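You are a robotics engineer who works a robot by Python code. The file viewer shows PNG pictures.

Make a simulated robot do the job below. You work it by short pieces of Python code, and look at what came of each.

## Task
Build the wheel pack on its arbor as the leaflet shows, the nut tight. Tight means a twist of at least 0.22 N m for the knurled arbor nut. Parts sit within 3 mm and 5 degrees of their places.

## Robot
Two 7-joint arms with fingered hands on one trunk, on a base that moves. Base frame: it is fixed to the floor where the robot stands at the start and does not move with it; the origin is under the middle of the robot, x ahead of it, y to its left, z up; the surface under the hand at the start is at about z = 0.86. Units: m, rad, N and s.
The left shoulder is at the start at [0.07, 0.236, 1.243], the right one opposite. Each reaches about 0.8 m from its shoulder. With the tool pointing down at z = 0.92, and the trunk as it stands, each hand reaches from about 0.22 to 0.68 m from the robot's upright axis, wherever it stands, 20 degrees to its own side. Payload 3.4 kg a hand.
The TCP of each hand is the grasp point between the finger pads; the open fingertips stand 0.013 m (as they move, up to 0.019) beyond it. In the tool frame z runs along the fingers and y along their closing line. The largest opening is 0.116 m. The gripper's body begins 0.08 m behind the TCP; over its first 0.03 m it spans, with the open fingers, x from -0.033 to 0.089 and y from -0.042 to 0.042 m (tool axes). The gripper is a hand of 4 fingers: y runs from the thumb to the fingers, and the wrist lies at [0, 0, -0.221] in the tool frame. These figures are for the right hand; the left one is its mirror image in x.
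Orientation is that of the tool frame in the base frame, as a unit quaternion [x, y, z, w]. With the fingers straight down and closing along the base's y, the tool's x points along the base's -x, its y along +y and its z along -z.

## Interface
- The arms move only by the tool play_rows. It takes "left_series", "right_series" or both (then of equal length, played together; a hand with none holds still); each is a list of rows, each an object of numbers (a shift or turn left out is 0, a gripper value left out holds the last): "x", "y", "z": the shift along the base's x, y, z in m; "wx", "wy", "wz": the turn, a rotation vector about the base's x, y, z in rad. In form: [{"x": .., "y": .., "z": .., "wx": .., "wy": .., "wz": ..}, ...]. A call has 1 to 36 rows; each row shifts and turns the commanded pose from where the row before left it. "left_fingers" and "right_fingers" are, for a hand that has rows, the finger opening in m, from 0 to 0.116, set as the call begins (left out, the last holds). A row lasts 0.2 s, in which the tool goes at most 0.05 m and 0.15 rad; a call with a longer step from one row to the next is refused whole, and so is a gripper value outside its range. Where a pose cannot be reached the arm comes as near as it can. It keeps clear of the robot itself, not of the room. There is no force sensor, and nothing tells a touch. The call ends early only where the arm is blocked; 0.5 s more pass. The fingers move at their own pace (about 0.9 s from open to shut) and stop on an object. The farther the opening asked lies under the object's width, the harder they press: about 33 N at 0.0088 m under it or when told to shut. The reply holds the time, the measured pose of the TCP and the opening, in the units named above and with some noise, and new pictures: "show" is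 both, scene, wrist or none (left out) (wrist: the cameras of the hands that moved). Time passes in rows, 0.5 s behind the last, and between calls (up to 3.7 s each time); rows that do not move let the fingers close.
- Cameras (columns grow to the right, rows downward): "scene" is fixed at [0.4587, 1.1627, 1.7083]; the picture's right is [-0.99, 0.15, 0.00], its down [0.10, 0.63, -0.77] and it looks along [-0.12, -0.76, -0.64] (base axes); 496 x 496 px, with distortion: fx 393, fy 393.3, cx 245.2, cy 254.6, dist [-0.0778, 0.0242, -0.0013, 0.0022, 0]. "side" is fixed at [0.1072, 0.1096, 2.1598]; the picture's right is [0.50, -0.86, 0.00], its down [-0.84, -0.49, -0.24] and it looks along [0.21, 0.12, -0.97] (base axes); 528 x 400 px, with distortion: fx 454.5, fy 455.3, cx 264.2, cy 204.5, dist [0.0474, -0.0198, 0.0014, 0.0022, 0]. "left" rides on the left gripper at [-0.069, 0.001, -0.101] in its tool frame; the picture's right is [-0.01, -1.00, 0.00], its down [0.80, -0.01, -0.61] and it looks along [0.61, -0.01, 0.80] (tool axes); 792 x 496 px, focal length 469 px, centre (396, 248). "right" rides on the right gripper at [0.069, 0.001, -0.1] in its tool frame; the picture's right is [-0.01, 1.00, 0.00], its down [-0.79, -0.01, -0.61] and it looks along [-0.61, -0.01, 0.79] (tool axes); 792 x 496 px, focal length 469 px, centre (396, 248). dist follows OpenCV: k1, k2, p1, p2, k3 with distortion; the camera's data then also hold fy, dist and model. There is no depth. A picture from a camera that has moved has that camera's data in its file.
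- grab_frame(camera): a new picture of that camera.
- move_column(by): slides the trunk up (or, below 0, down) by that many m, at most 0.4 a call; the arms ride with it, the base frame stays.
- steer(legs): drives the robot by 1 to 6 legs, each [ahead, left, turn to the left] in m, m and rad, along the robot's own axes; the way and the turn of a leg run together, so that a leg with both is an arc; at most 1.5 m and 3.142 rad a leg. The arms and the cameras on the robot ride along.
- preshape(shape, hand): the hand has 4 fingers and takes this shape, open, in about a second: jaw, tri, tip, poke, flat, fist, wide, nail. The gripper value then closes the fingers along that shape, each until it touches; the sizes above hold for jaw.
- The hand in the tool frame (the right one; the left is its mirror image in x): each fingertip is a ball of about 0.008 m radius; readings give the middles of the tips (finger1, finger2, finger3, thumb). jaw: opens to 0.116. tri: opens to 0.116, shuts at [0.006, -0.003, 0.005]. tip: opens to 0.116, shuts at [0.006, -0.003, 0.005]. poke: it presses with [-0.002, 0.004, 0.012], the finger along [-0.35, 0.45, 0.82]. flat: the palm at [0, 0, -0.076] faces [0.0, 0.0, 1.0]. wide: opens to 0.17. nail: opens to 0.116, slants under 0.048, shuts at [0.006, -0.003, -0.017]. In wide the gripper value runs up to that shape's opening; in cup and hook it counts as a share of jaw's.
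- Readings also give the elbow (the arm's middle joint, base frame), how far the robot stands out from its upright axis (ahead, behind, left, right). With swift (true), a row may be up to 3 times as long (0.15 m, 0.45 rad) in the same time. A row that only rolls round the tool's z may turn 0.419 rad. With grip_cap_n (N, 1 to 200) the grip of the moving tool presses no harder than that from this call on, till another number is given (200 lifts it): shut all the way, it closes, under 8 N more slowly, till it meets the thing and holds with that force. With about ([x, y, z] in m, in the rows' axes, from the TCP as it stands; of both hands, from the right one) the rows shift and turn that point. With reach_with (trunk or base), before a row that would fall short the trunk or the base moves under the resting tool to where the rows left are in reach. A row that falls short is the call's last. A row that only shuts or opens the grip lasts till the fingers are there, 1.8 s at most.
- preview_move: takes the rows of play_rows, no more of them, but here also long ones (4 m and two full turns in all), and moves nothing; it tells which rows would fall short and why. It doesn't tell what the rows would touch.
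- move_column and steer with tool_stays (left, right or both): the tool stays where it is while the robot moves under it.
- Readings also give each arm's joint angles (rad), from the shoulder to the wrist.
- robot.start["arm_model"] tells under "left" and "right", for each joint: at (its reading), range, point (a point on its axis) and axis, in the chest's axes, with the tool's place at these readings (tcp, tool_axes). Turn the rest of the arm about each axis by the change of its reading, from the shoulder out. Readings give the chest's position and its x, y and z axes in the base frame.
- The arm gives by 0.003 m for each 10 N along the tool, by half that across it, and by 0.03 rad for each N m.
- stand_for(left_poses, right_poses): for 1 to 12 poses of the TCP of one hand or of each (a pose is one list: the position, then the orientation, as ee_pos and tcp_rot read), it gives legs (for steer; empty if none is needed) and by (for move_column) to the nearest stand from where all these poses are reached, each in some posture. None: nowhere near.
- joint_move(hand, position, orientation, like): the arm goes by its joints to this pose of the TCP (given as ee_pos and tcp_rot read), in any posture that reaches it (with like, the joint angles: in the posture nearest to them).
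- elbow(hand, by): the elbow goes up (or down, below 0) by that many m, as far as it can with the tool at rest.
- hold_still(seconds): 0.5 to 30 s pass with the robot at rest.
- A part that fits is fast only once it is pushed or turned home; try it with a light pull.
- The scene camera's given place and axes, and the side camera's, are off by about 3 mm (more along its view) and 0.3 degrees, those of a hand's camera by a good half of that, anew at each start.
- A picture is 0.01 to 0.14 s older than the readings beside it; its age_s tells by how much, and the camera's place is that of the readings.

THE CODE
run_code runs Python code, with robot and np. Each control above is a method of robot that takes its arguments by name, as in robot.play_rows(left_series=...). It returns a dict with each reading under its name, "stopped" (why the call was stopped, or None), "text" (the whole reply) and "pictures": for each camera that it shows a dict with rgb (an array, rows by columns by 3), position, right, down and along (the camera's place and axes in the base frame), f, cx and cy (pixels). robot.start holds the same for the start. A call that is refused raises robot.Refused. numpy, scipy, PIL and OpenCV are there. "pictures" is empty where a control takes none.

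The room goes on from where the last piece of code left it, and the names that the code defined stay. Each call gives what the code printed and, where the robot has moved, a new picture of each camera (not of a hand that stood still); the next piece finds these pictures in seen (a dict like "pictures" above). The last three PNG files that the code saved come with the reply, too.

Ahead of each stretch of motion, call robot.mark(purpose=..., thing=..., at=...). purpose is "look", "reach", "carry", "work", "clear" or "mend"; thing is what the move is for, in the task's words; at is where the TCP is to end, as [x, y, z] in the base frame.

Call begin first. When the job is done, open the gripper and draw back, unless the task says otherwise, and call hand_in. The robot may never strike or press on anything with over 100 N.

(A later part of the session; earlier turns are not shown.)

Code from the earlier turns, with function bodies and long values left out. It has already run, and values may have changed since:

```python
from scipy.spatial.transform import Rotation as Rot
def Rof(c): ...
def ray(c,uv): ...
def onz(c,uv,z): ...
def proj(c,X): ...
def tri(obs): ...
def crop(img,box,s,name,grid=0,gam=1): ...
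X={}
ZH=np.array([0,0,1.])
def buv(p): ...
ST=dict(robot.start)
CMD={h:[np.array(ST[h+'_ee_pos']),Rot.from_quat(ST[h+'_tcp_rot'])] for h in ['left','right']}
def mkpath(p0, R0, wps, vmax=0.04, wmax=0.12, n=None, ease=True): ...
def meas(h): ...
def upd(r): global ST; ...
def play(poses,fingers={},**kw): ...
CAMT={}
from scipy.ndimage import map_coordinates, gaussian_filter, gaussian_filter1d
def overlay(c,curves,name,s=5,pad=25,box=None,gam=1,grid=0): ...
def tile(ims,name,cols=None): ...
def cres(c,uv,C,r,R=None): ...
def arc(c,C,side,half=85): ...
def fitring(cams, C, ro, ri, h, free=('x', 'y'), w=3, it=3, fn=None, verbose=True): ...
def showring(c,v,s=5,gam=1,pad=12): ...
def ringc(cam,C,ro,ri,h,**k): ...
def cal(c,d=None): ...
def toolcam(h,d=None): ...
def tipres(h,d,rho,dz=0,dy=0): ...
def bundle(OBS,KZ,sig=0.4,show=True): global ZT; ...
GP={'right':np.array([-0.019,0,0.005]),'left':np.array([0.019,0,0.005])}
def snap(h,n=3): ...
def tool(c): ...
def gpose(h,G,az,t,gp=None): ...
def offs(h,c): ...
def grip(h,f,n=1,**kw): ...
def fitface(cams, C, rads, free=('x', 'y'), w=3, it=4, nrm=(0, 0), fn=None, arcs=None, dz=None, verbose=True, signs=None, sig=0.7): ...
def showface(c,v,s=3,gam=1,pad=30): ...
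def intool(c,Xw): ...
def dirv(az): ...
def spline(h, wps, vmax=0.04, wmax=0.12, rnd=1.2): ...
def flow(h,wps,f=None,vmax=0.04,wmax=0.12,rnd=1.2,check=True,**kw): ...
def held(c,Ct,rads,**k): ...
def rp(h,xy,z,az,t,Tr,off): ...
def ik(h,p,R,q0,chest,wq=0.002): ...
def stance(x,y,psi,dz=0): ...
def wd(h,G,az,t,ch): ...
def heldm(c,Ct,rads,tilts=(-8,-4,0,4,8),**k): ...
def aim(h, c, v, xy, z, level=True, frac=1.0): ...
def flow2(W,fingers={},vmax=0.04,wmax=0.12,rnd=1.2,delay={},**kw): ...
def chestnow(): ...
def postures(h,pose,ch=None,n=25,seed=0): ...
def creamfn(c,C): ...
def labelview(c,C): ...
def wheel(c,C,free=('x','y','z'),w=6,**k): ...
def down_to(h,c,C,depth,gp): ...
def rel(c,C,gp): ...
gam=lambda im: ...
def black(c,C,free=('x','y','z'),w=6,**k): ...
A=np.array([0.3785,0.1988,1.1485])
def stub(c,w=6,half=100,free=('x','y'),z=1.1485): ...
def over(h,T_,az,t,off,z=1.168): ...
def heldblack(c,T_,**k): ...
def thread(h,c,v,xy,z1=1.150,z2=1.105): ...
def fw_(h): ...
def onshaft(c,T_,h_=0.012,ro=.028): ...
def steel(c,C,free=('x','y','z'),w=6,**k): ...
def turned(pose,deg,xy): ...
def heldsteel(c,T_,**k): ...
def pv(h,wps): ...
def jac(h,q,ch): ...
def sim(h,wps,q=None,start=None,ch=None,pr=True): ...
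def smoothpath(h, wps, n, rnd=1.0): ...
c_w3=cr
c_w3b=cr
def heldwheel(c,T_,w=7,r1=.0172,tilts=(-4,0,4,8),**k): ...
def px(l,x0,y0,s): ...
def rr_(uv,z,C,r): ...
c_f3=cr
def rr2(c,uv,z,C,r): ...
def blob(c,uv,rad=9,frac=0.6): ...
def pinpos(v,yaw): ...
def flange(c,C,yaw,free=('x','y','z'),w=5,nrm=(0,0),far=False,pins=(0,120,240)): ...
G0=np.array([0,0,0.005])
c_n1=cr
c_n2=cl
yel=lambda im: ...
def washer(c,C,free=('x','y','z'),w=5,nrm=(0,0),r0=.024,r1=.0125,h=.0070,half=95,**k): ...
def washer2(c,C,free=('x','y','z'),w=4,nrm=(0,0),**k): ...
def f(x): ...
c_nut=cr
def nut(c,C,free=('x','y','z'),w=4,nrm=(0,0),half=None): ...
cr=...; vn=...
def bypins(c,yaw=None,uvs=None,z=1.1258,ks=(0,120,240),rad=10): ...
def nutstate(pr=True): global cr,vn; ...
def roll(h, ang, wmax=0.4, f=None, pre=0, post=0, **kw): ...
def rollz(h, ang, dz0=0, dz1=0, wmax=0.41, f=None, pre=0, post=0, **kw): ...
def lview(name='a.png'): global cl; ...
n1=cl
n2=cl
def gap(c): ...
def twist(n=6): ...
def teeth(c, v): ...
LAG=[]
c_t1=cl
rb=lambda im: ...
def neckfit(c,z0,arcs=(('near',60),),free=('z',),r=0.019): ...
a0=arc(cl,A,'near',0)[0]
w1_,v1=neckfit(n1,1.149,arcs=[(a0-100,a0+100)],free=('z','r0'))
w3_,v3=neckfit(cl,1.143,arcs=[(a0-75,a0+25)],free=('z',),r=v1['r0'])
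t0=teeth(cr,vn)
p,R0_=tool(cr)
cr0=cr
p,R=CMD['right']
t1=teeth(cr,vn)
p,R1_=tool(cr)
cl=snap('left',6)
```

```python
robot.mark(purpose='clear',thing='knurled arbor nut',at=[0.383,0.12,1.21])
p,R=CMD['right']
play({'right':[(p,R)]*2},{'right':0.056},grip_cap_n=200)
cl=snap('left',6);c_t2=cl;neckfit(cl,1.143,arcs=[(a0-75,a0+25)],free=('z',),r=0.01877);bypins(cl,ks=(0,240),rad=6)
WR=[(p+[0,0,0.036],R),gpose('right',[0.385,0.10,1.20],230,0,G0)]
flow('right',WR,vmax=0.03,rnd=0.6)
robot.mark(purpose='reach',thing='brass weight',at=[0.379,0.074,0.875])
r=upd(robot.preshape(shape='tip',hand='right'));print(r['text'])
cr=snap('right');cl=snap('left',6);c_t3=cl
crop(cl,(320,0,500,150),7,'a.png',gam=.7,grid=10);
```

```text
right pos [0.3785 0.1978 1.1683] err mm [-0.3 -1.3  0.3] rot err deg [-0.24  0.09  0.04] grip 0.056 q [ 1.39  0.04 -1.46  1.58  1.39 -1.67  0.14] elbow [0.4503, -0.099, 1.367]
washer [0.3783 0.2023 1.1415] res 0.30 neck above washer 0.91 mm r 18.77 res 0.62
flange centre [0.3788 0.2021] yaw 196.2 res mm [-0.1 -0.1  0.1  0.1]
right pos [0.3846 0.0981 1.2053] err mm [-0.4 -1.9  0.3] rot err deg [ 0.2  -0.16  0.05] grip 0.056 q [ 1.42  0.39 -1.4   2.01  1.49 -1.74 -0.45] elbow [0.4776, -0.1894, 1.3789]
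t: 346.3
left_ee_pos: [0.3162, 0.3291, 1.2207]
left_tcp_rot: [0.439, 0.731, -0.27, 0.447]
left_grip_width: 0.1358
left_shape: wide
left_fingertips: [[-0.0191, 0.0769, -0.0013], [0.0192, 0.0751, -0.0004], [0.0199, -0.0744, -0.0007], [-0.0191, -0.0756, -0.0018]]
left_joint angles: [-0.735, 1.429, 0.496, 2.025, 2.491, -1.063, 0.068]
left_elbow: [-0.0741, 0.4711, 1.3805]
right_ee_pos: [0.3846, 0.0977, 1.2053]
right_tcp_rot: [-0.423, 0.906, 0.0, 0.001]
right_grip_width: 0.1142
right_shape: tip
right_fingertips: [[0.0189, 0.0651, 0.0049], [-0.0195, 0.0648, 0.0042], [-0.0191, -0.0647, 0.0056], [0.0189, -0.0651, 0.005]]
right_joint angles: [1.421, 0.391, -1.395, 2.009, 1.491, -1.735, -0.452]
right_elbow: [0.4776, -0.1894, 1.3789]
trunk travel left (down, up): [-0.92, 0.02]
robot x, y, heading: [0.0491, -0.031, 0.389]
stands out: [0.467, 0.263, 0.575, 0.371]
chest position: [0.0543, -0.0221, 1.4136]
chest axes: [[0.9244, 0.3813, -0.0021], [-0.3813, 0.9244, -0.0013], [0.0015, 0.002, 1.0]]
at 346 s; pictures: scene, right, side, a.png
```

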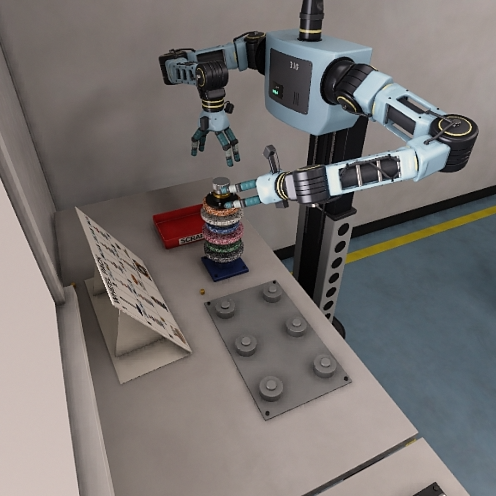

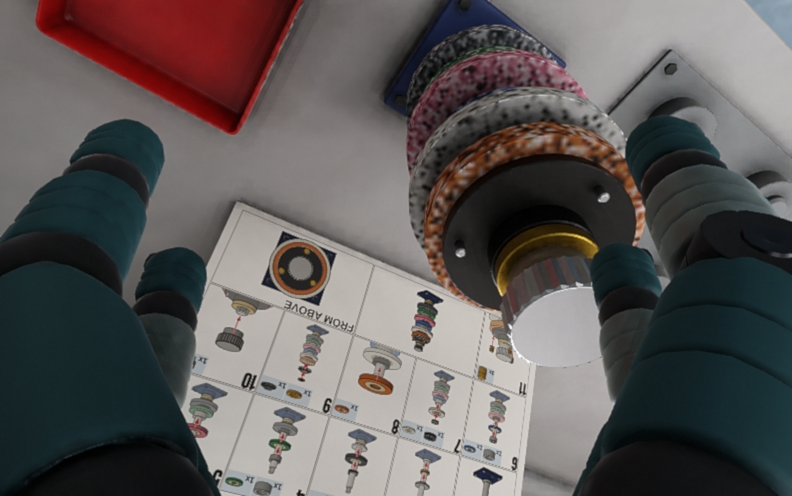

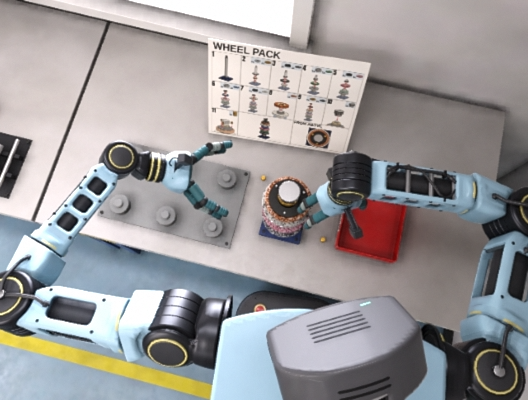

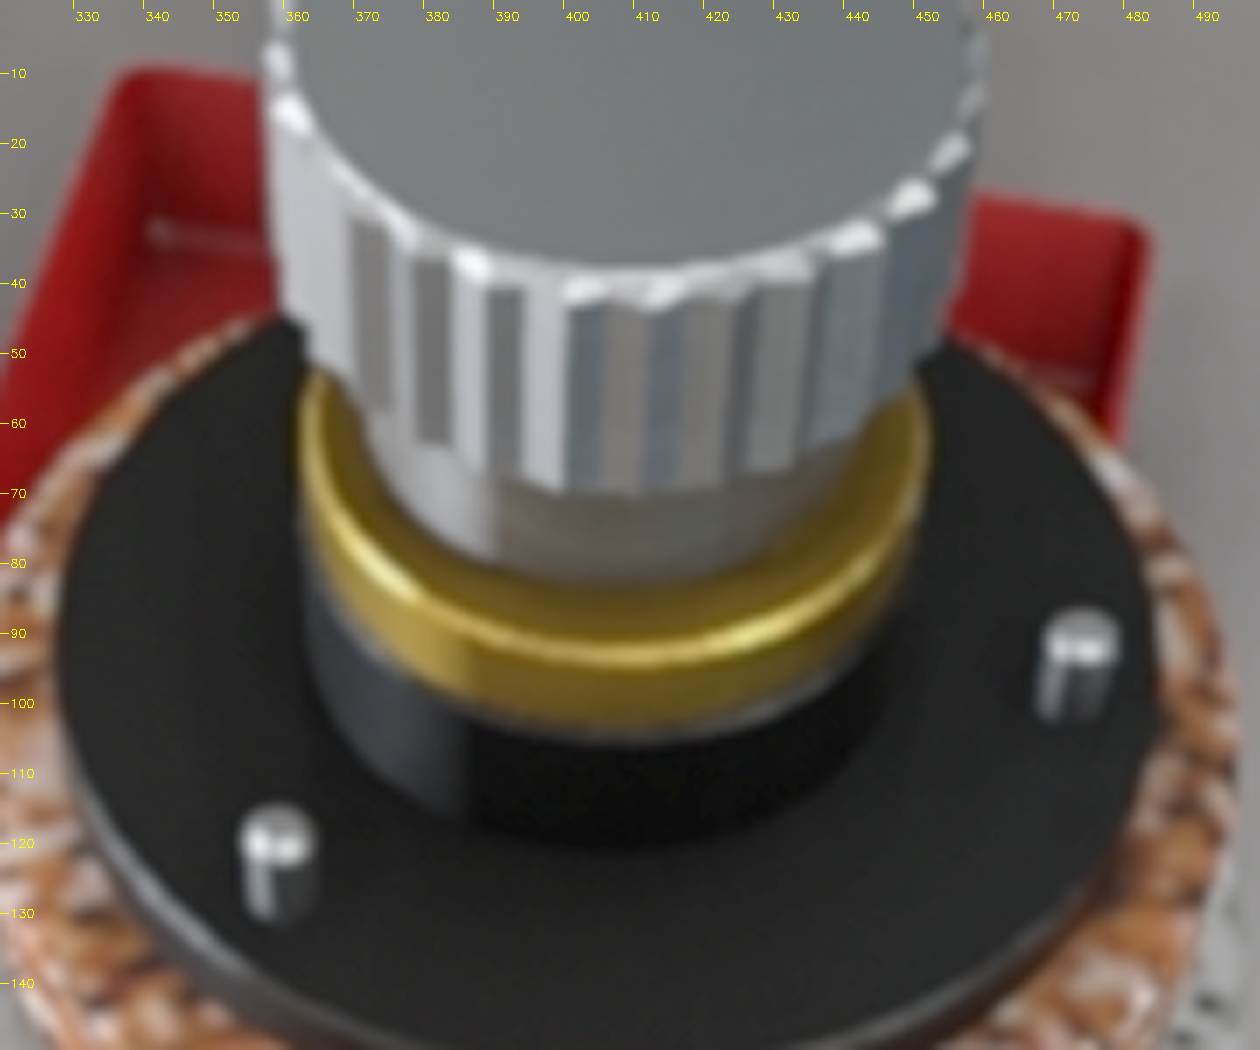

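```python
flow('right',[gpose('right',[0.383,0.066,1.15],286,0,G0)],f=0.028,vmax=0.03,wmax=0.13)
print(np.array(ST['right_fingertips']))
cr=snap('right')
```

```text
right pos [0.3826 0.0655 1.1567] err mm [-0.4 -0.5  1.7] rot err deg [-0.09  0.07  0.01] grip 0.0277 q [ 1.36  0.52 -1.5   2.13  1.4  -1.64 -1.44] elbow [0.4786, -0.2254, 1.3644]
[[ 0.0197  0.0219  0.005 ]
 [-0.0192  0.0211  0.0054]
 [-0.0188 -0.0216  0.0053]
 [ 0.0173 -0.0217  0.0044]]
at 349 s; pictures: scene, right, side
```

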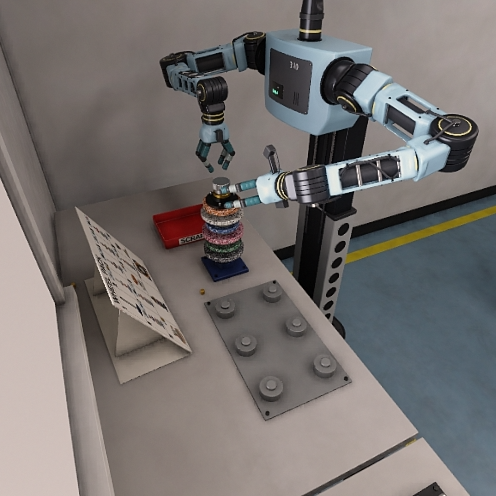

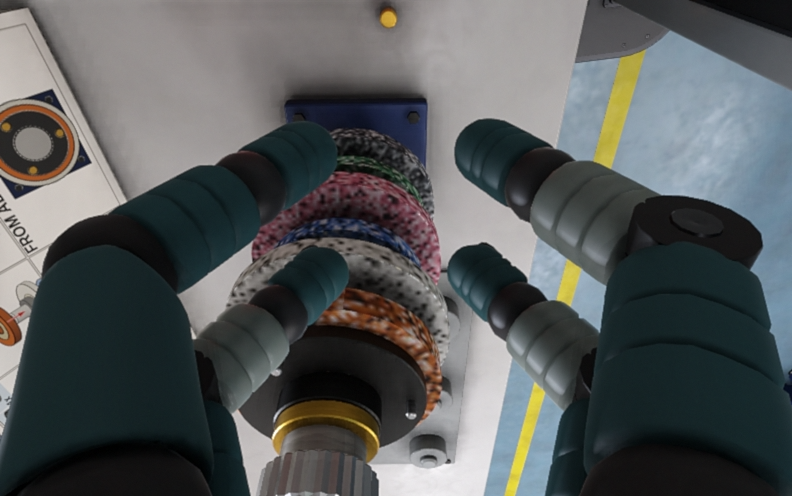

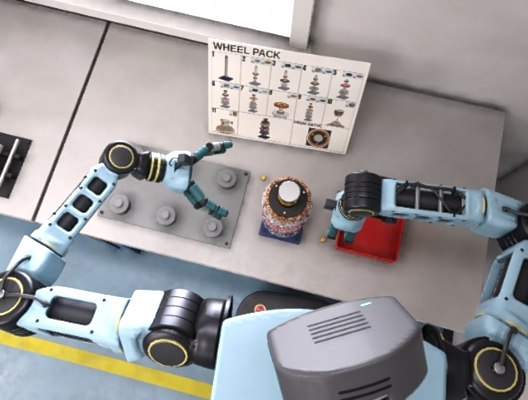

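```python
c_w2=cr;p,R=tool(cr)
def ontool(c,uv,x):
    p,R=tool(c);o=R.inv().apply(np.array(c['position'])-p);d=R.inv().apply(ray(c,uv)[0]);s=(x-o[0])/d[0];return o+s*d,s
for nm,uv,x in [('tip',(306,152),.019),('dj',(243,190),.019),('mj',(115,268),.019),('tipR',(487,150),.019),('djR',(540,184),.019),('mjR cap',(697,222),.031),('far tip',(322,273),-.019),('far dj',(277,310),-.019),('far djR',(519,306),-.019)]:
    q_,s_=ontool(cr,uv,x);print(nm,np.round(q_*1e3,1),'mm/px %.3f'%(s_/469*1e3))
W1=np.array([0.458,0.313,0.875]);W2=np.array([0.379,0.074,0.875]);W3=np.array([0.8556,0.2276,0.874])
cl=snap('left',8);ims=[]
for c,Wp in [(cr,W2),(c_n1,W2),(c_nut,W2),(cl,W1),(c_w3,W3),(c_w3b,W3)]:
    uv=proj(c,Wp);print(uv);ims.append(crop(c,(uv[0]-25,max(uv[1]-20,0),uv[0]+25,uv[1]+35),11,None,grid=10,gam=.7))
tile(ims,'a.png',3)
crop(cr,(0,100,792,496),2,'b.png',grid=40,gam=.7);
```

```text
tip [ 19.  -21.3   5.1] mm/px 0.248
dj [ 19.  -31.8 -12.6] mm/px 0.221
mj [ 19.  -46.6 -37.9] mm/px 0.194
tipR [19.  22.   5.1] mm/px 0.248
djR [ 19.   30.5 -11.4] mm/px 0.222
mjR cap [ 31.   42.5 -43.6] mm/px 0.167
far tip [-19.  -21.5   5.2] mm/px 0.292
far dj [-19.  -31.5  -9.7] mm/px 0.274
far djR [-19.   32.3  -9. ] mm/px 0.275
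[397.75    23.9095]
[301.4949  54.7938]
[175.053  265.5512]
[275.7177 314.0773]
[ 62.8046 113.6794]
[-3.2914 47.9058]
at 349 s; pictures: a.png, b.png
```

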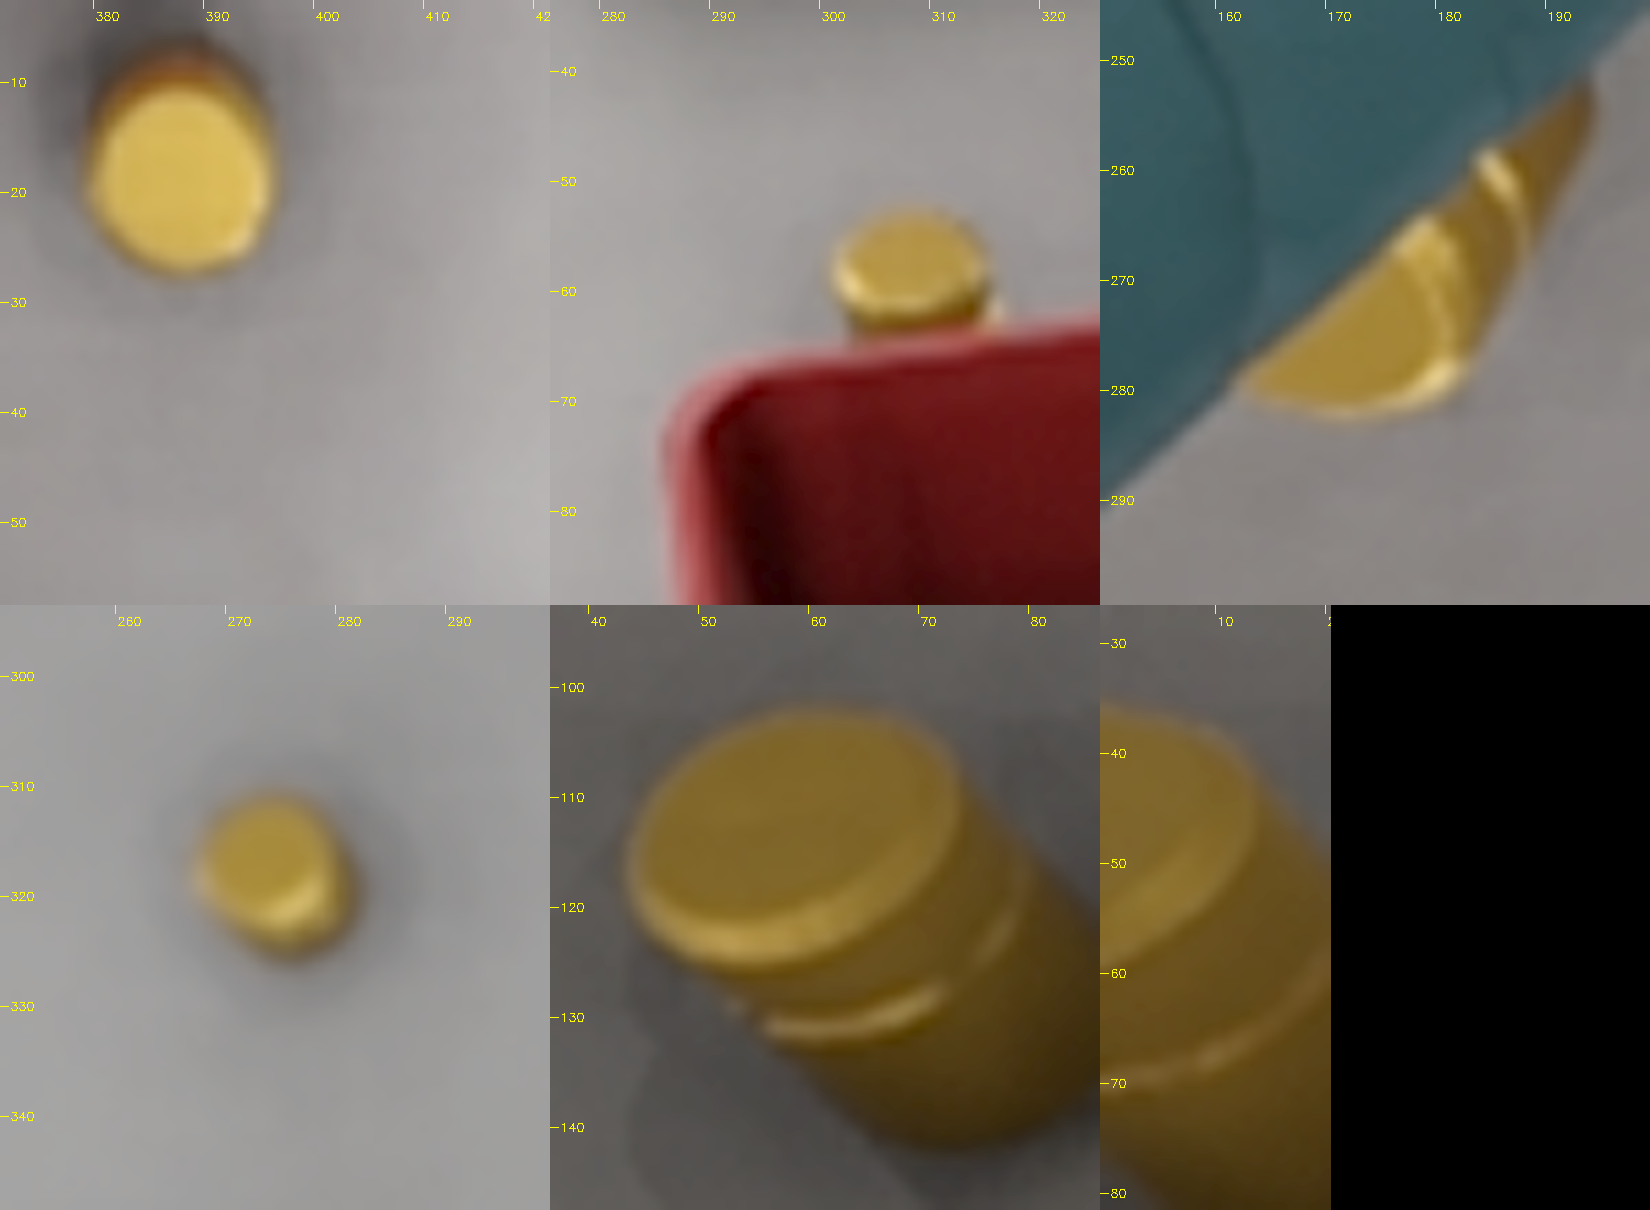

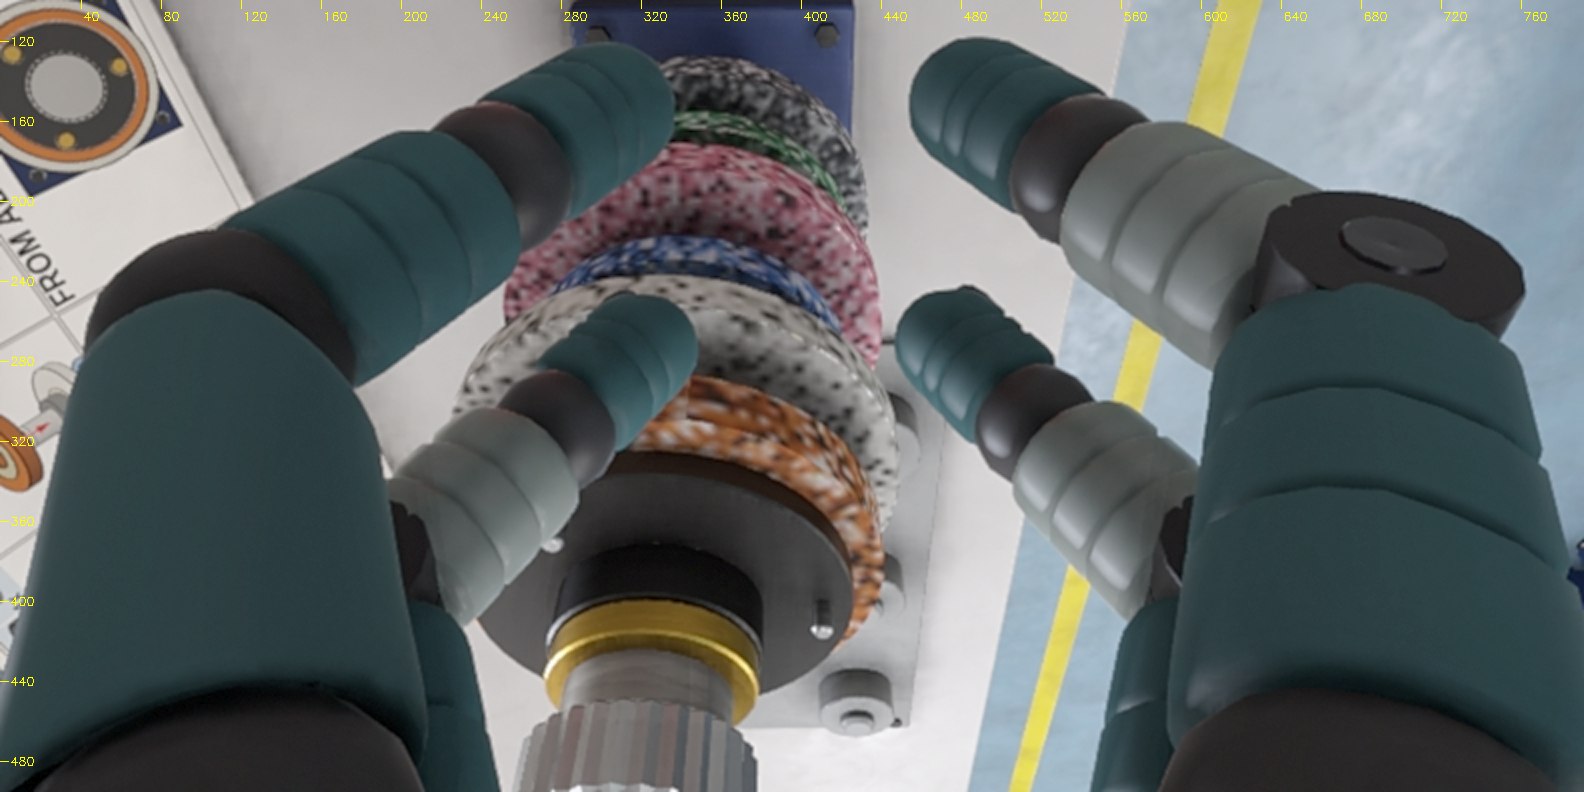

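```python
sdn=snap('side',10);scn=snap('scene',10)
W2,e=tri([(c_w2,(388.0,19.2)),(c_n1,(308.4,57.3)),(c_nut,(171.5,273.5))]);print('w2',W2,e,buv(W2))
uv=proj(sdn,W1);b=crop(sdn,(uv[0]-12,uv[1]-12,uv[0]+12,uv[1]+12),20,None,grid=5)
uv2=proj(scn,W1);b2=crop(scn,(uv2[0]-12,uv2[1]-12,uv2[0]+12,uv2[1]+12),20,None,grid=5)
print('w1',onz(cl,(273.8,316.3),W2[2]),uv,uv2)
c=c_w3;uv=proj(c,W3);x0,y0=int(uv[0]-25),int(uv[1]-20)
vt=fitface([c],onz(c,(58.5,112.5),0.8755),[.0065,.0065],dz=[.0008,.0150],arcs=[('far',90),('near',70)],fn=yel,free=('x','y','r0','r1','d1'),w=4)
o=overlay(c,vt['curves'](c),None,8,pad=10,gam=.6)
tile([b,b2,o],'a.png')
tile([crop(c_n1,(270,30,540,130),4,None,grid=20,gam=.7),crop(c_n2,(280,230,500,330),4,None,grid=20,gam=.7),crop(c_f3,(215,0,400,140),4,None,grid=20,gam=.7)],'b.png',1)
```

```text
w2 [0.386  0.0742 0.8728] [array([0.7, 1.6]), array([ 0.9, -0.1]), array([-2.4, -1.8])] [ 0.3917 -0.0324  0.8728]
w1 [0.4592 0.3155 0.8728] [262.9196 177.0044] [201.9839 289.6087]
[0.855  0.229  0.8755] tilt deg [0. 0.] {'r0': 0.0061, 'r1': 0.0063, 'd1': 0.0133} res 0.03 120
at 349 s; pictures: a.png, b.png
```

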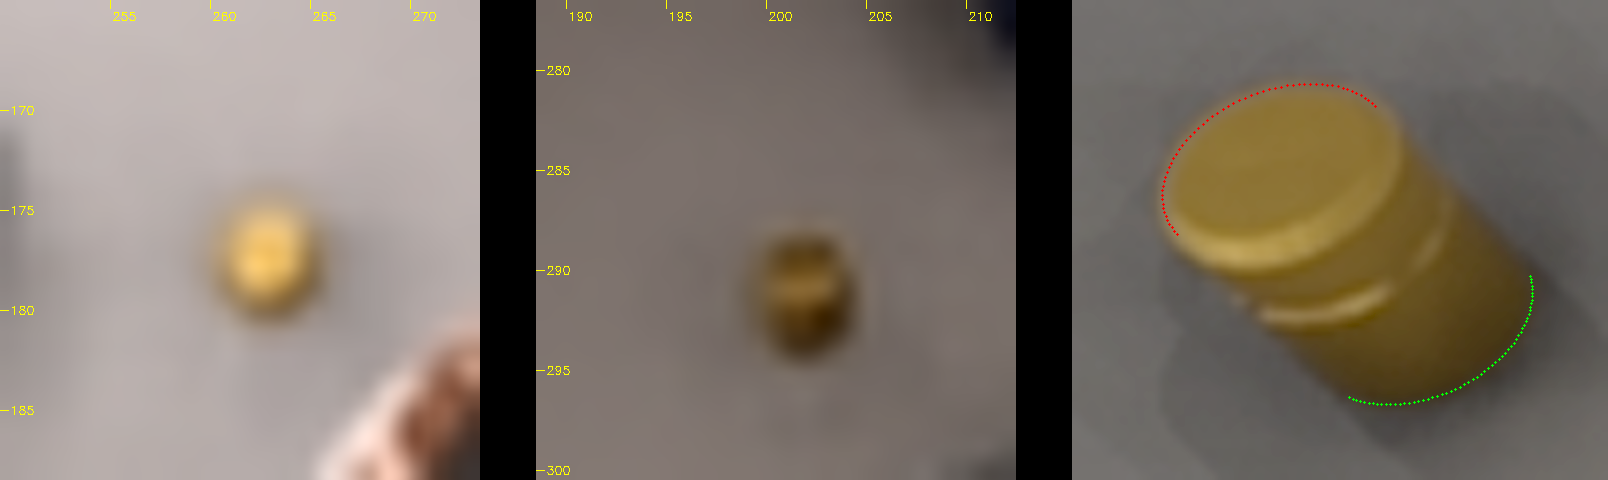

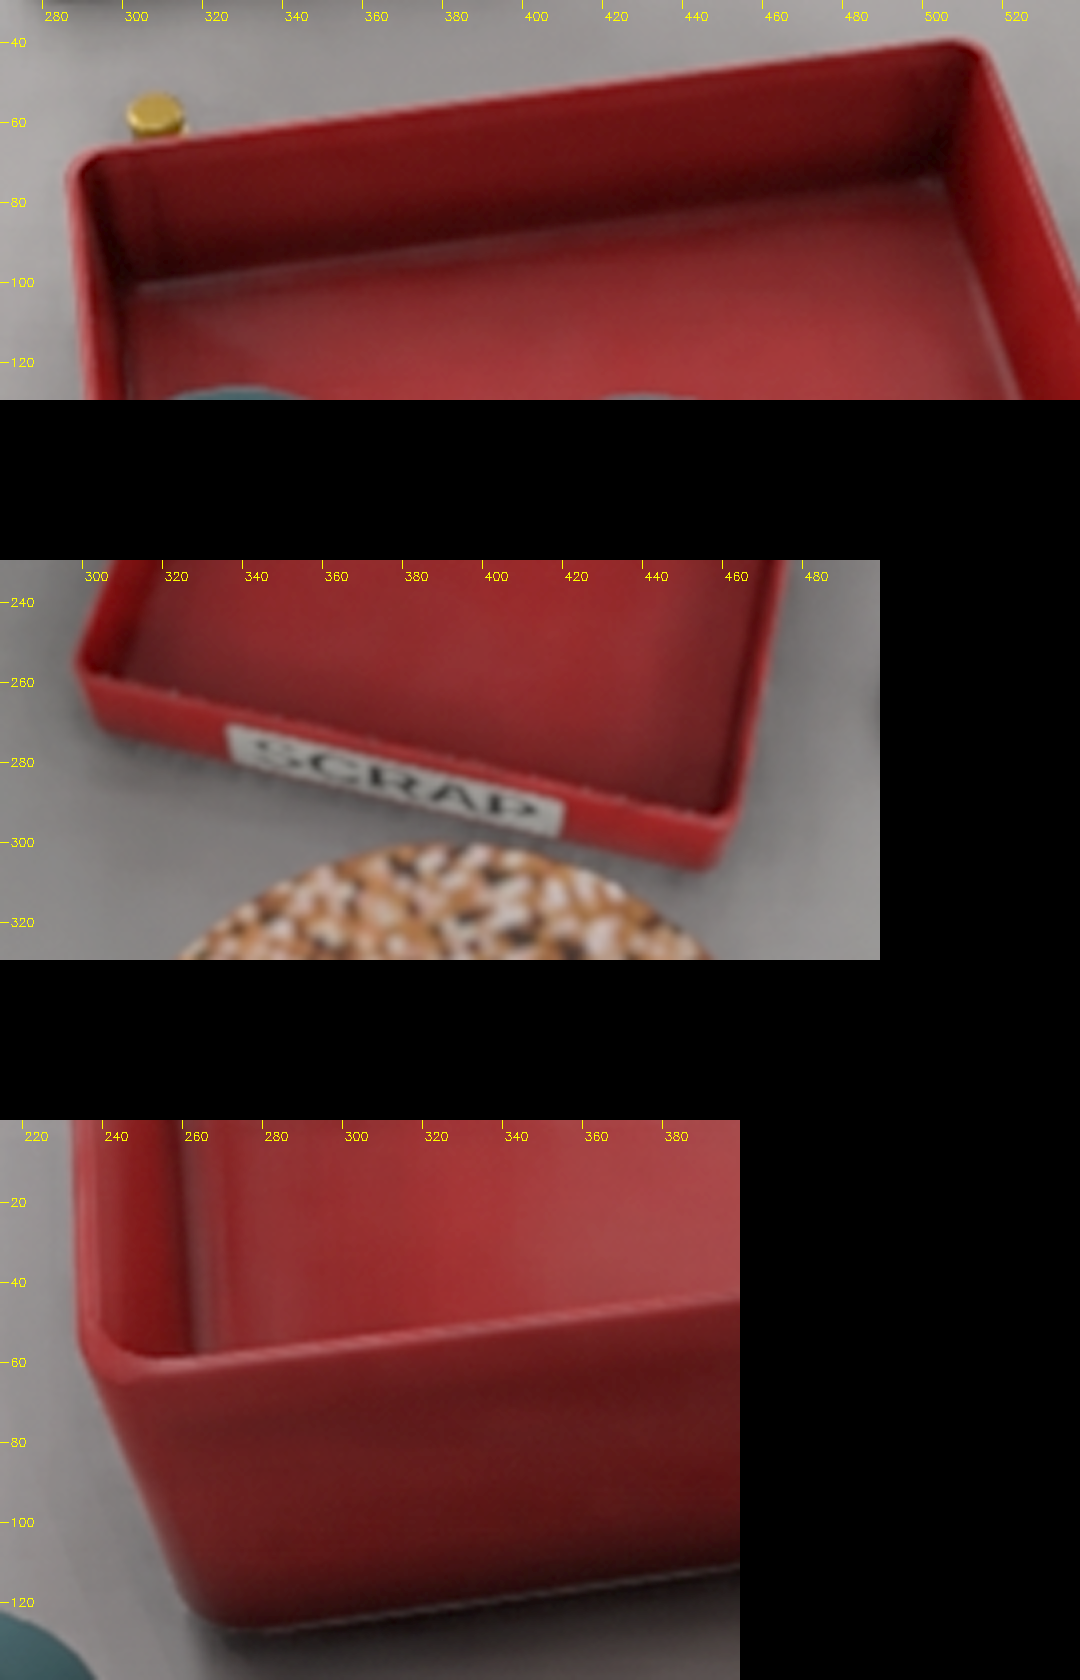

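```python
T1,e=tri([(c_n1,(285.5,67.8)),(c_n2,(463.8,295.5))]);print(buv(T1),e)
T2,e=tri([(c_n1,(514,38.5)),(c_n2,(296,258))]);print(buv(T2),e)
print(buv(onz(c_n2,np.array([(450,307),(310,273.5)],float),0.86)))
def handpts(h,op=0.022):
    sx=1 if h=='right' else -1;y=op/2+0.008;k=y-0.022;P=[]
    ch=[(y,0.005,0.0085),(0.0315+k*0.8,-0.012,0.009),(0.045+k*0.45,-0.041,0.0135),(0.028,-0.085,0.014)]
    for x in (-.019,.019):
        for s in (-1,1):
            for a,b in zip(ch[:-1],ch[1:]):
                for f in np.linspace(0,1,6): q=np.array(a)*(1-f)+np.array(b)*f;P.append([x,s*q[0],q[1],q[2]])
    for z in (-.095,-.11):
        for x in (-.018,0,.018):
            for yy in (-.027,0,.027):P.append([x,yy,z,.016])
    for z in np.linspace(-.125,-.22,6):P.append([0,0,z,.042])
    for x,z,r in [(.04,-.115,.01),(.055,-.11,.012),(.072,-.106,.018)]:
        for yy in ((0,) if x<.07 else (-.008,0,.008)):P.append([sx*x,yy,z,r])
    return np.array(P)
STACK=[(.035,.87,.92),(.047,.915,.93),(.0605,.928,.946),(.052,.958,.975),(.0605,.997,1.014),(.052,1.026,1.042),(.0625,1.063,1.079),(.055,1.092,1.1095),(.0465,1.109,1.1187),(.025,1.118,1.141),(.0195,1.14,1.157),(.0256,1.155,1.1735)]
def dbox(Q,lo,hi): d=np.maximum(np.array(lo)-Q,Q-np.array(hi));return np.linalg.norm(np.maximum(d,0),axis=1)+np.minimum(d.max(1),0)
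def dtri(Q,a,b,c_):
    g_=np.array([a+(b-a)*i+(c_-a)*j for i in np.linspace(0,1,50) for j in np.linspace(0,1,50)]);return np.sqrt(((Q[:,None]-g_[None])**2).sum(-1).min(1))
def clear(h,pose,op=0.022,which=('stack','tray','plate','rack')):
    H=handpts(h,op);Q=pose[0]+pose[1].apply(H[:,:3]);r=H[:,3];U=buv(Q);out={}
    rad=np.linalg.norm(Q[:,:2]-A[:2],axis=1)
    if 'stack' in which: out['stack']=min((dbox(np.c_[rad,Q[:,2]],[-1,z0],[r_,z1])-r).min() for r_,z0,z1 in STACK)
    if 'side' in which: out['nut']=min((dbox(np.c_[rad,Q[:,2]],[-1,z0],[r_,z1])-r).min() for r_,z0,z1 in STACK[-3:])
    if 'tray' in which: out['tray']=(dbox(U,[buv(T1)[0],-0.24,0.8],[0.57,buv(T1)[1],0.902])-r).min()
    if 'plate' in which: out['plate']=(dbox(U,[0.358,0.030,0.8],[0.478,0.15,0.874])-r).min()
    if 'rack' in which: out['rack']=(dbox(U,[0.27,0.215,0.8],[0.54,0.62,0.868])-r).min()
    if 'leaf' in which:
        a=X['leafBR'];b=X['leafTR'];c_=a+(X['leafBL']-a)*0.5;out['leaf']=(dtri(Q,a,b,c_)-r).min()
    if 'wall' in which: out['wall']=(0.918-U[:,0]-r).min()
    return {k:round(v*1e3,1) for k,v in out.items()}
W2=np.array([0.386,0.0742,0.874]);W1=np.array([0.459,0.315,0.874])
for t in (20,25,30,35):
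    for az in (100,108,116,124,-20,-5,10):
        print(t,az,[{k:float(v) for k,v in clear('right',gpose('right',W2+[0,0,dz],az,t),which=('stack','tray','plate')).items()} for dz in (-0.0055,0.03)])
for t in (20,25,30,35,40,45):
    P_=np.r_[A[:2]+0.0388*dirv(195.8)[:2],1.127]
    print(t,[float(clear('right',gpose('right',P_,195.8+d,t),op,which=('side',))['nut']) for op in (0.008,0.024) for d in (0,15)])
```

```text
[ 0.3743 -0.0723  0.9009] [array([ 0.9, -0.1]), array([0.7, 0.1])]
[ 0.5727 -0.0687  0.8993] [array([ 1.5, -0.5]), array([1. , 0.5])]
[[ 0.3858 -0.0713  0.86  ]
 [ 0.5632 -0.0702  0.86  ]]
20 100 [{'stack': -1.8, 'tray': 8.8, 'plate': 17.5}, {'stack': 6.7, 'tray': 27.0, 'plate': 41.2}]
20 108 [{'stack': -1.6, 'tray': 14.3, 'plate': 18.4}, {'stack': 6.9, 'tray': 29.2, 'plate': 41.7}]
20 116 [{'stack': 0.1, 'tray': 15.5, 'plate': 16.4}, {'stack': 8.6, 'tray': 25.9, 'plate': 40.6}]
20 124 [{'stack': 3.2, 'tray': 9.8, 'plate': 15.2}, {'stack': 11.7, 'tray': 22.6, 'plate': 40.0}]
20 -20 [{'stack': 7.7, 'tray': -10.1, 'plate': 24.6}, {'stack': 4.6, 'tray': 6.9, 'plate': 47.0}]
20 -5 [{'stack': 10.2, 'tray': -9.0, 'plate': 23.0}, {'stack': 5.9, 'tray': 9.3, 'plate': 45.1}]
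20 10 [{'stack': 6.8, 'tray': -8.3, 'plate': 23.3}, {'stack': 11.1, 'tray': 10.4, 'plate': 44.3}]
25 100 [{'stack': 10.2, 'tray': 4.8, 'plate': 19.8}, {'stack': 14.9, 'tray': 25.5, 'plate': 44.5}]
25 108 [{'stack': 9.9, 'tray': 10.3, 'plate': 20.6}, {'stack': 14.7, 'tray': 28.3, 'plate': 45.0}]
25 116 [{'stack': 10.6, 'tray': 12.7, 'plate': 18.7}, {'stack': 15.3, 'tray': 24.8, 'plate': 43.9}]
25 124 [{'stack': 12.3, 'tray': 6.9, 'plate': 17.4}, {'stack': 16.6, 'tray': 21.4, 'plate': 43.3}]
25 -20 [{'stack': 6.3, 'tray': -8.6, 'plate': 22.8}, {'stack': 3.0, 'tray': 10.1, 'plate': 46.7}]
25 -5 [{'stack': 11.0, 'tray': -6.4, 'plate': 21.8}, {'stack': 5.8, 'tray': 12.2, 'plate': 45.0}]
25 10 [{'stack': 6.4, 'tray': -7.9, 'plate': 22.6}, {'stack': 11.8, 'tray': 10.3, 'plate': 44.3}]
30 100 [{'stack': 22.4, 'tray': 0.8, 'plate': 22.3}, {'stack': 22.6, 'tray': 23.6, 'plate': 47.8}]
30 108 [{'stack': 21.8, 'tray': 6.3, 'plate': 23.2}, {'stack': 20.2, 'tray': 27.1, 'plate': 48.3}]
30 116 [{'stack': 21.7, 'tray': 9.5, 'plate': 21.3}, {'stack': 18.7, 'tray': 23.6, 'plate': 47.2}]
30 124 [{'stack': 22.3, 'tray': 4.4, 'plate': 20.0}, {'stack': 18.3, 'tray': 20.2, 'plate': 46.6}]
30 -20 [{'stack': 5.5, 'tray': -6.9, 'plate': 20.8}, {'stack': 1.7, 'tray': 13.2, 'plate': 46.2}]
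30 -5 [{'stack': 10.7, 'tray': -4.9, 'plate': 20.3}, {'stack': 6.0, 'tray': 12.4, 'plate': 44.7}]
30 10 [{'stack': 6.5, 'tray': -6.5, 'plate': 21.7}, {'stack': 12.6, 'tray': 10.1, 'plate': 44.2}]
35 100 [{'stack': 34.8, 'tray': -3.2, 'plate': 25.2}, {'stack': 24.1, 'tray': 21.6, 'plate': 51.1}]
35 108 [{'stack': 33.9, 'tray': 1.7, 'plate': 26.0}, {'stack': 21.6, 'tray': 24.9, 'plate': 51.6}]
35 116 [{'stack': 32.5, 'tray': 6.3, 'plate': 24.1}, {'stack': 20.1, 'tray': 22.0, 'plate': 50.5}]
35 124 [{'stack': 28.4, 'tray': 2.3, 'plate': 22.9}, {'stack': 19.4, 'tray': 18.5, 'plate': 49.8}]
35 -20 [{'stack': 5.5, 'tray': -4.6, 'plate': 18.6}, {'stack': 0.6, 'tray': 15.9, 'plate': 45.6}]
35 -5 [{'stack': 9.1, 'tray': -3.4, 'plate': 18.5}, {'stack': 6.2, 'tray': 12.4, 'plate': 44.4}]
35 10 [{'stack': 6.9, 'tray': -4.4, 'plate': 20.4}, {'stack': 13.4, 'tray': 9.9, 'plate': 44.1}]
20 [4.5, -4.1, 6.9, -2.0]
25 [2.2, -7.0, 4.1, -4.6]
30 [-0.1, -9.4, 1.6, -6.7]
35 [-2.3, -10.6, -0.3, -7.8]
40 [-3.5, -11.5, -1.4, -10.6]
45 [-3.3, -12.8, -1.8, -10.7]
at 349 s; pictures: none, as the robot has not moved
```

```python
STACK=[(.035,.87,.92),(.047,.915,.93),(.0625,.928,.946),(.052,.958,.975),(.0625,.997,1.014),(.052,1.026,1.042),(.0625,1.063,1.079),(.055,1.092,1.1095),(.0465,1.109,1.1187),(.025,1.118,1.141),(.0195,1.14,1.157),(.0256,1.155,1.1735)]
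def pathclear(h,ps,op=0.024,**k):
    o=[clear(h,p,op,**k) for p in ps];r={kk:(float(min(x[kk] for x in o)),int(np.argmin([x[kk] for x in o]))) for kk in o[0]};print('least clearance mm (row):',r,'of',len(ps));return r
AZ2,T2_=117,25.5
WR=[gpose('right',[0.392,0.03,1.08],200,6,G0),gpose('right',W2-0.03*dirv(AZ2)+[0,0,0.11],AZ2+8,T2_-2),gpose('right',W2-0.008*dirv(AZ2)+[0,0,0.026],AZ2,T2_)]
GE=gpose('right',W2-[0,0,0.0055],AZ2,T2_)
P75=np.r_[A[:2]+0.0388*dirv(76.1)[:2],1.127]
WB=[GE,gpose('right',W2-0.025*dirv(AZ2)+[0,0,0.09],AZ2,T2_),gpose('right',[0.395,0.06,1.12],105,T2_),gpose('right',[0.392,0.14,1.215],85,T2_),gpose('right',P75+[0,0,0.075],76,T2_),gpose('right',P75,76,T2_)]
ps=spline('right',WR,0.03,0.135,0.8);pathclear('right',ps+[GE],0.026)
sim('right',WR+WB)
if pv('right',ps[::3]+WR[-1:]+WB):
    play({'right':ps})
    cr=snap('right');offs('right',cr);print(np.array(ST['right_fingertips']))
    uv=proj(cr,W2);crop(cr,(uv[0]-50,uv[1]-50,uv[0]+50,uv[1]+50),9,'a.png',grid=10,gam=0.7)
```

```text
least clearance mm (row): {'stack': (9.9, 26), 'tray': (12.2, 26), 'plate': (18.4, 26), 'rack': (201.7, 26)} of 27
[0.392 0.03  1.085] [ 1.14  0.63 -1.5   2.06  1.28 -1.58 -0.11] err 0.0 elbow [ 0.46 -0.26  1.32]
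[0.391 0.06  0.996] [ 0.77  0.75 -1.37  1.92  1.16 -1.11  0.87] err 0.0 elbow [ 0.41 -0.31  1.26]
[0.383 0.08  0.913] [ 0.63  0.62 -1.42  1.68  1.03 -0.89  0.92] err 0.0002 elbow [ 0.39 -0.29  1.22]
[0.379 0.088 0.881] [ 0.6   0.55 -1.44  1.55  1.03 -0.83  0.87] err 0.0001 elbow [ 0.39 -0.27  1.21]
[0.391 0.065 0.977] [ 0.7   0.75 -1.37  1.9   1.09 -1.01  0.98] err 0.0002 elbow [ 0.4  -0.31  1.25]
[0.391 0.074 1.133] [ 0.88  0.81 -1.18  2.26  1.19 -1.31  1.44] err 0.0002 elbow [ 0.43 -0.32  1.29]
[0.393 0.155 1.228] [ 1.12  0.44 -1.12  2.13  1.14 -1.58  1.99] err 0.0002 elbow [ 0.46 -0.21  1.31]
[0.391 0.251 1.215] [ 1.18  0.1  -1.23  1.78  0.98 -1.55  2.14] err 0.0002 elbow [ 0.45 -0.12  1.32]
[0.391 0.251 1.14 ] [ 1.07  0.14 -1.34  1.75  0.86 -1.41  2.12] err 0.0001 elbow [ 0.44 -0.13  1.29]
right every row is in reach
right pos [0.382  0.0793 0.9147] err mm [-0.8 -1.1  2. ] rot err deg [-0.22  0.1   0.13] grip 0.0276 q [ 0.64  0.63 -1.43  1.7   1.03 -0.89  0.93] elbow [0.3955, -0.2897, 1.2254]
right true-cmd mm [-2.1 -0.2  1.8] deg [-0.12  0.12  0.27]
[[ 0.0197  0.0219  0.005 ]
 [-0.0192  0.0211  0.0054]
 [-0.0188 -0.0216  0.0053]
 [ 0.0173 -0.0217  0.0044]]
at 355 s; pictures: scene, right, side, a.png
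```

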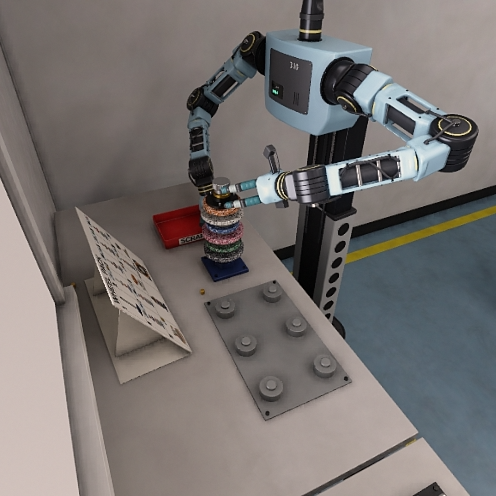

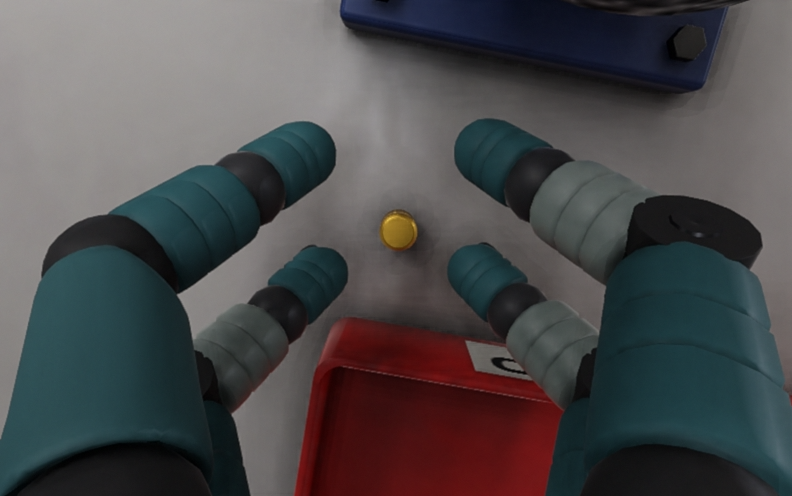

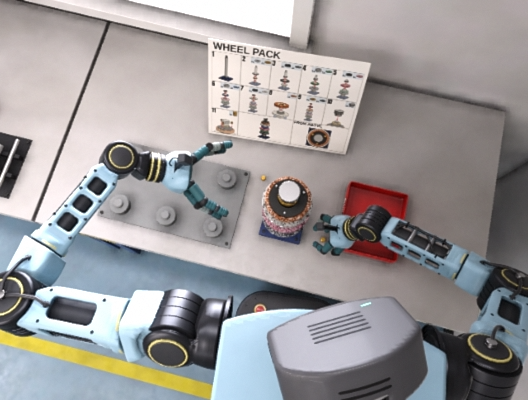

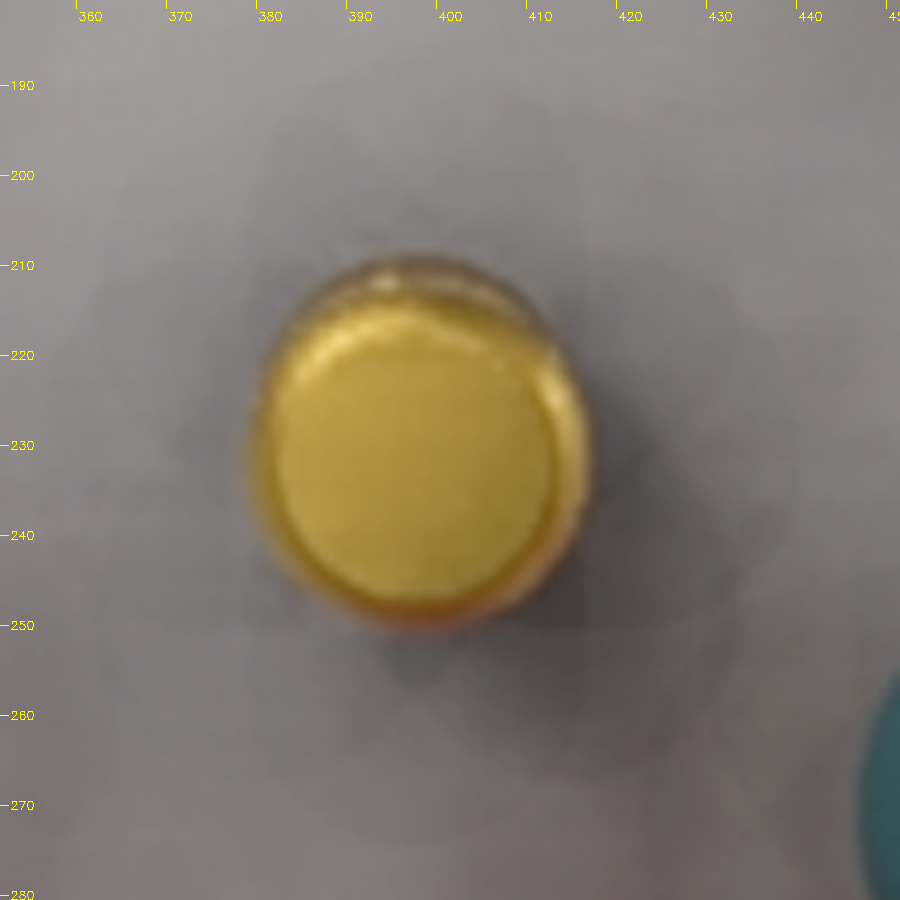

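```python
vt=fitface([cr],W2,[.0063],dz=[.001],arcs=[('far',130)],fn=yel,free=('x','y','r0'),w=6);RW=vt['r0']
def weight(c,C,free=('x','y'),w=5,half=130):
    v=fitface([c],C,[RW],dz=[.001],arcs=[('far',half)],fn=yel,free=free,w=w);v['T']=intool(c,v['C']);return v
gq=down_to('right',cr,vt['C'],0.0052,GP['right'])
print(clear('right',gq,0.024))
play({'right':mkpath(*CMD['right'],[(gq[0]+[0,0,0.012],gq[1]),gq],vmax=0.009)},{'right':0.022})
cr=snap('right');offs('right',cr);vt=weight(cr,vt['C']);rel(cr,vt['C'],GP['right']);v_=weight(cr,vt['C'],('x','y','z'));print(np.array(ST['right_fingertips']))
tile([showface(cr,vt,6,pad=70,gam=.7)],'a.png')
```

```text
[0.3847 0.0733 0.874 ] tilt deg [0. 0.] {'r0': 0.0065} res 0.02 60
{'stack': np.float64(10.5), 'tray': np.float64(10.3), 'plate': np.float64(18.8), 'rack': np.float64(202.7)}
right pos [0.3781 0.0862 0.8821] err mm [-1.9 -0.7  2.4] rot err deg [-0.04  0.09  0.37] grip 0.0212 q [ 0.61  0.56 -1.44  1.56  1.03 -0.83  0.87] elbow [0.3878, -0.2719, 1.2101]
right true-cmd mm [-1.7 -0.6  2.4] deg [-0.19  0.23  0.33]
[0.3853 0.0722 0.874 ] tilt deg [0. 0.] {} res 0.03 60
part rel. to pinch: fwd -0.7  y -0.2  up 4.6 mm
[0.3854 0.0719 0.8732] tilt deg [0. 0.] {} res 0.01 60
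[[ 0.0189  0.018   0.0053]
 [-0.0198  0.0187  0.0037]
 [-0.0191 -0.0193  0.0046]
 [ 0.0174 -0.0191  0.0048]]
at 357 s; pictures: scene, right, side, a.png
```

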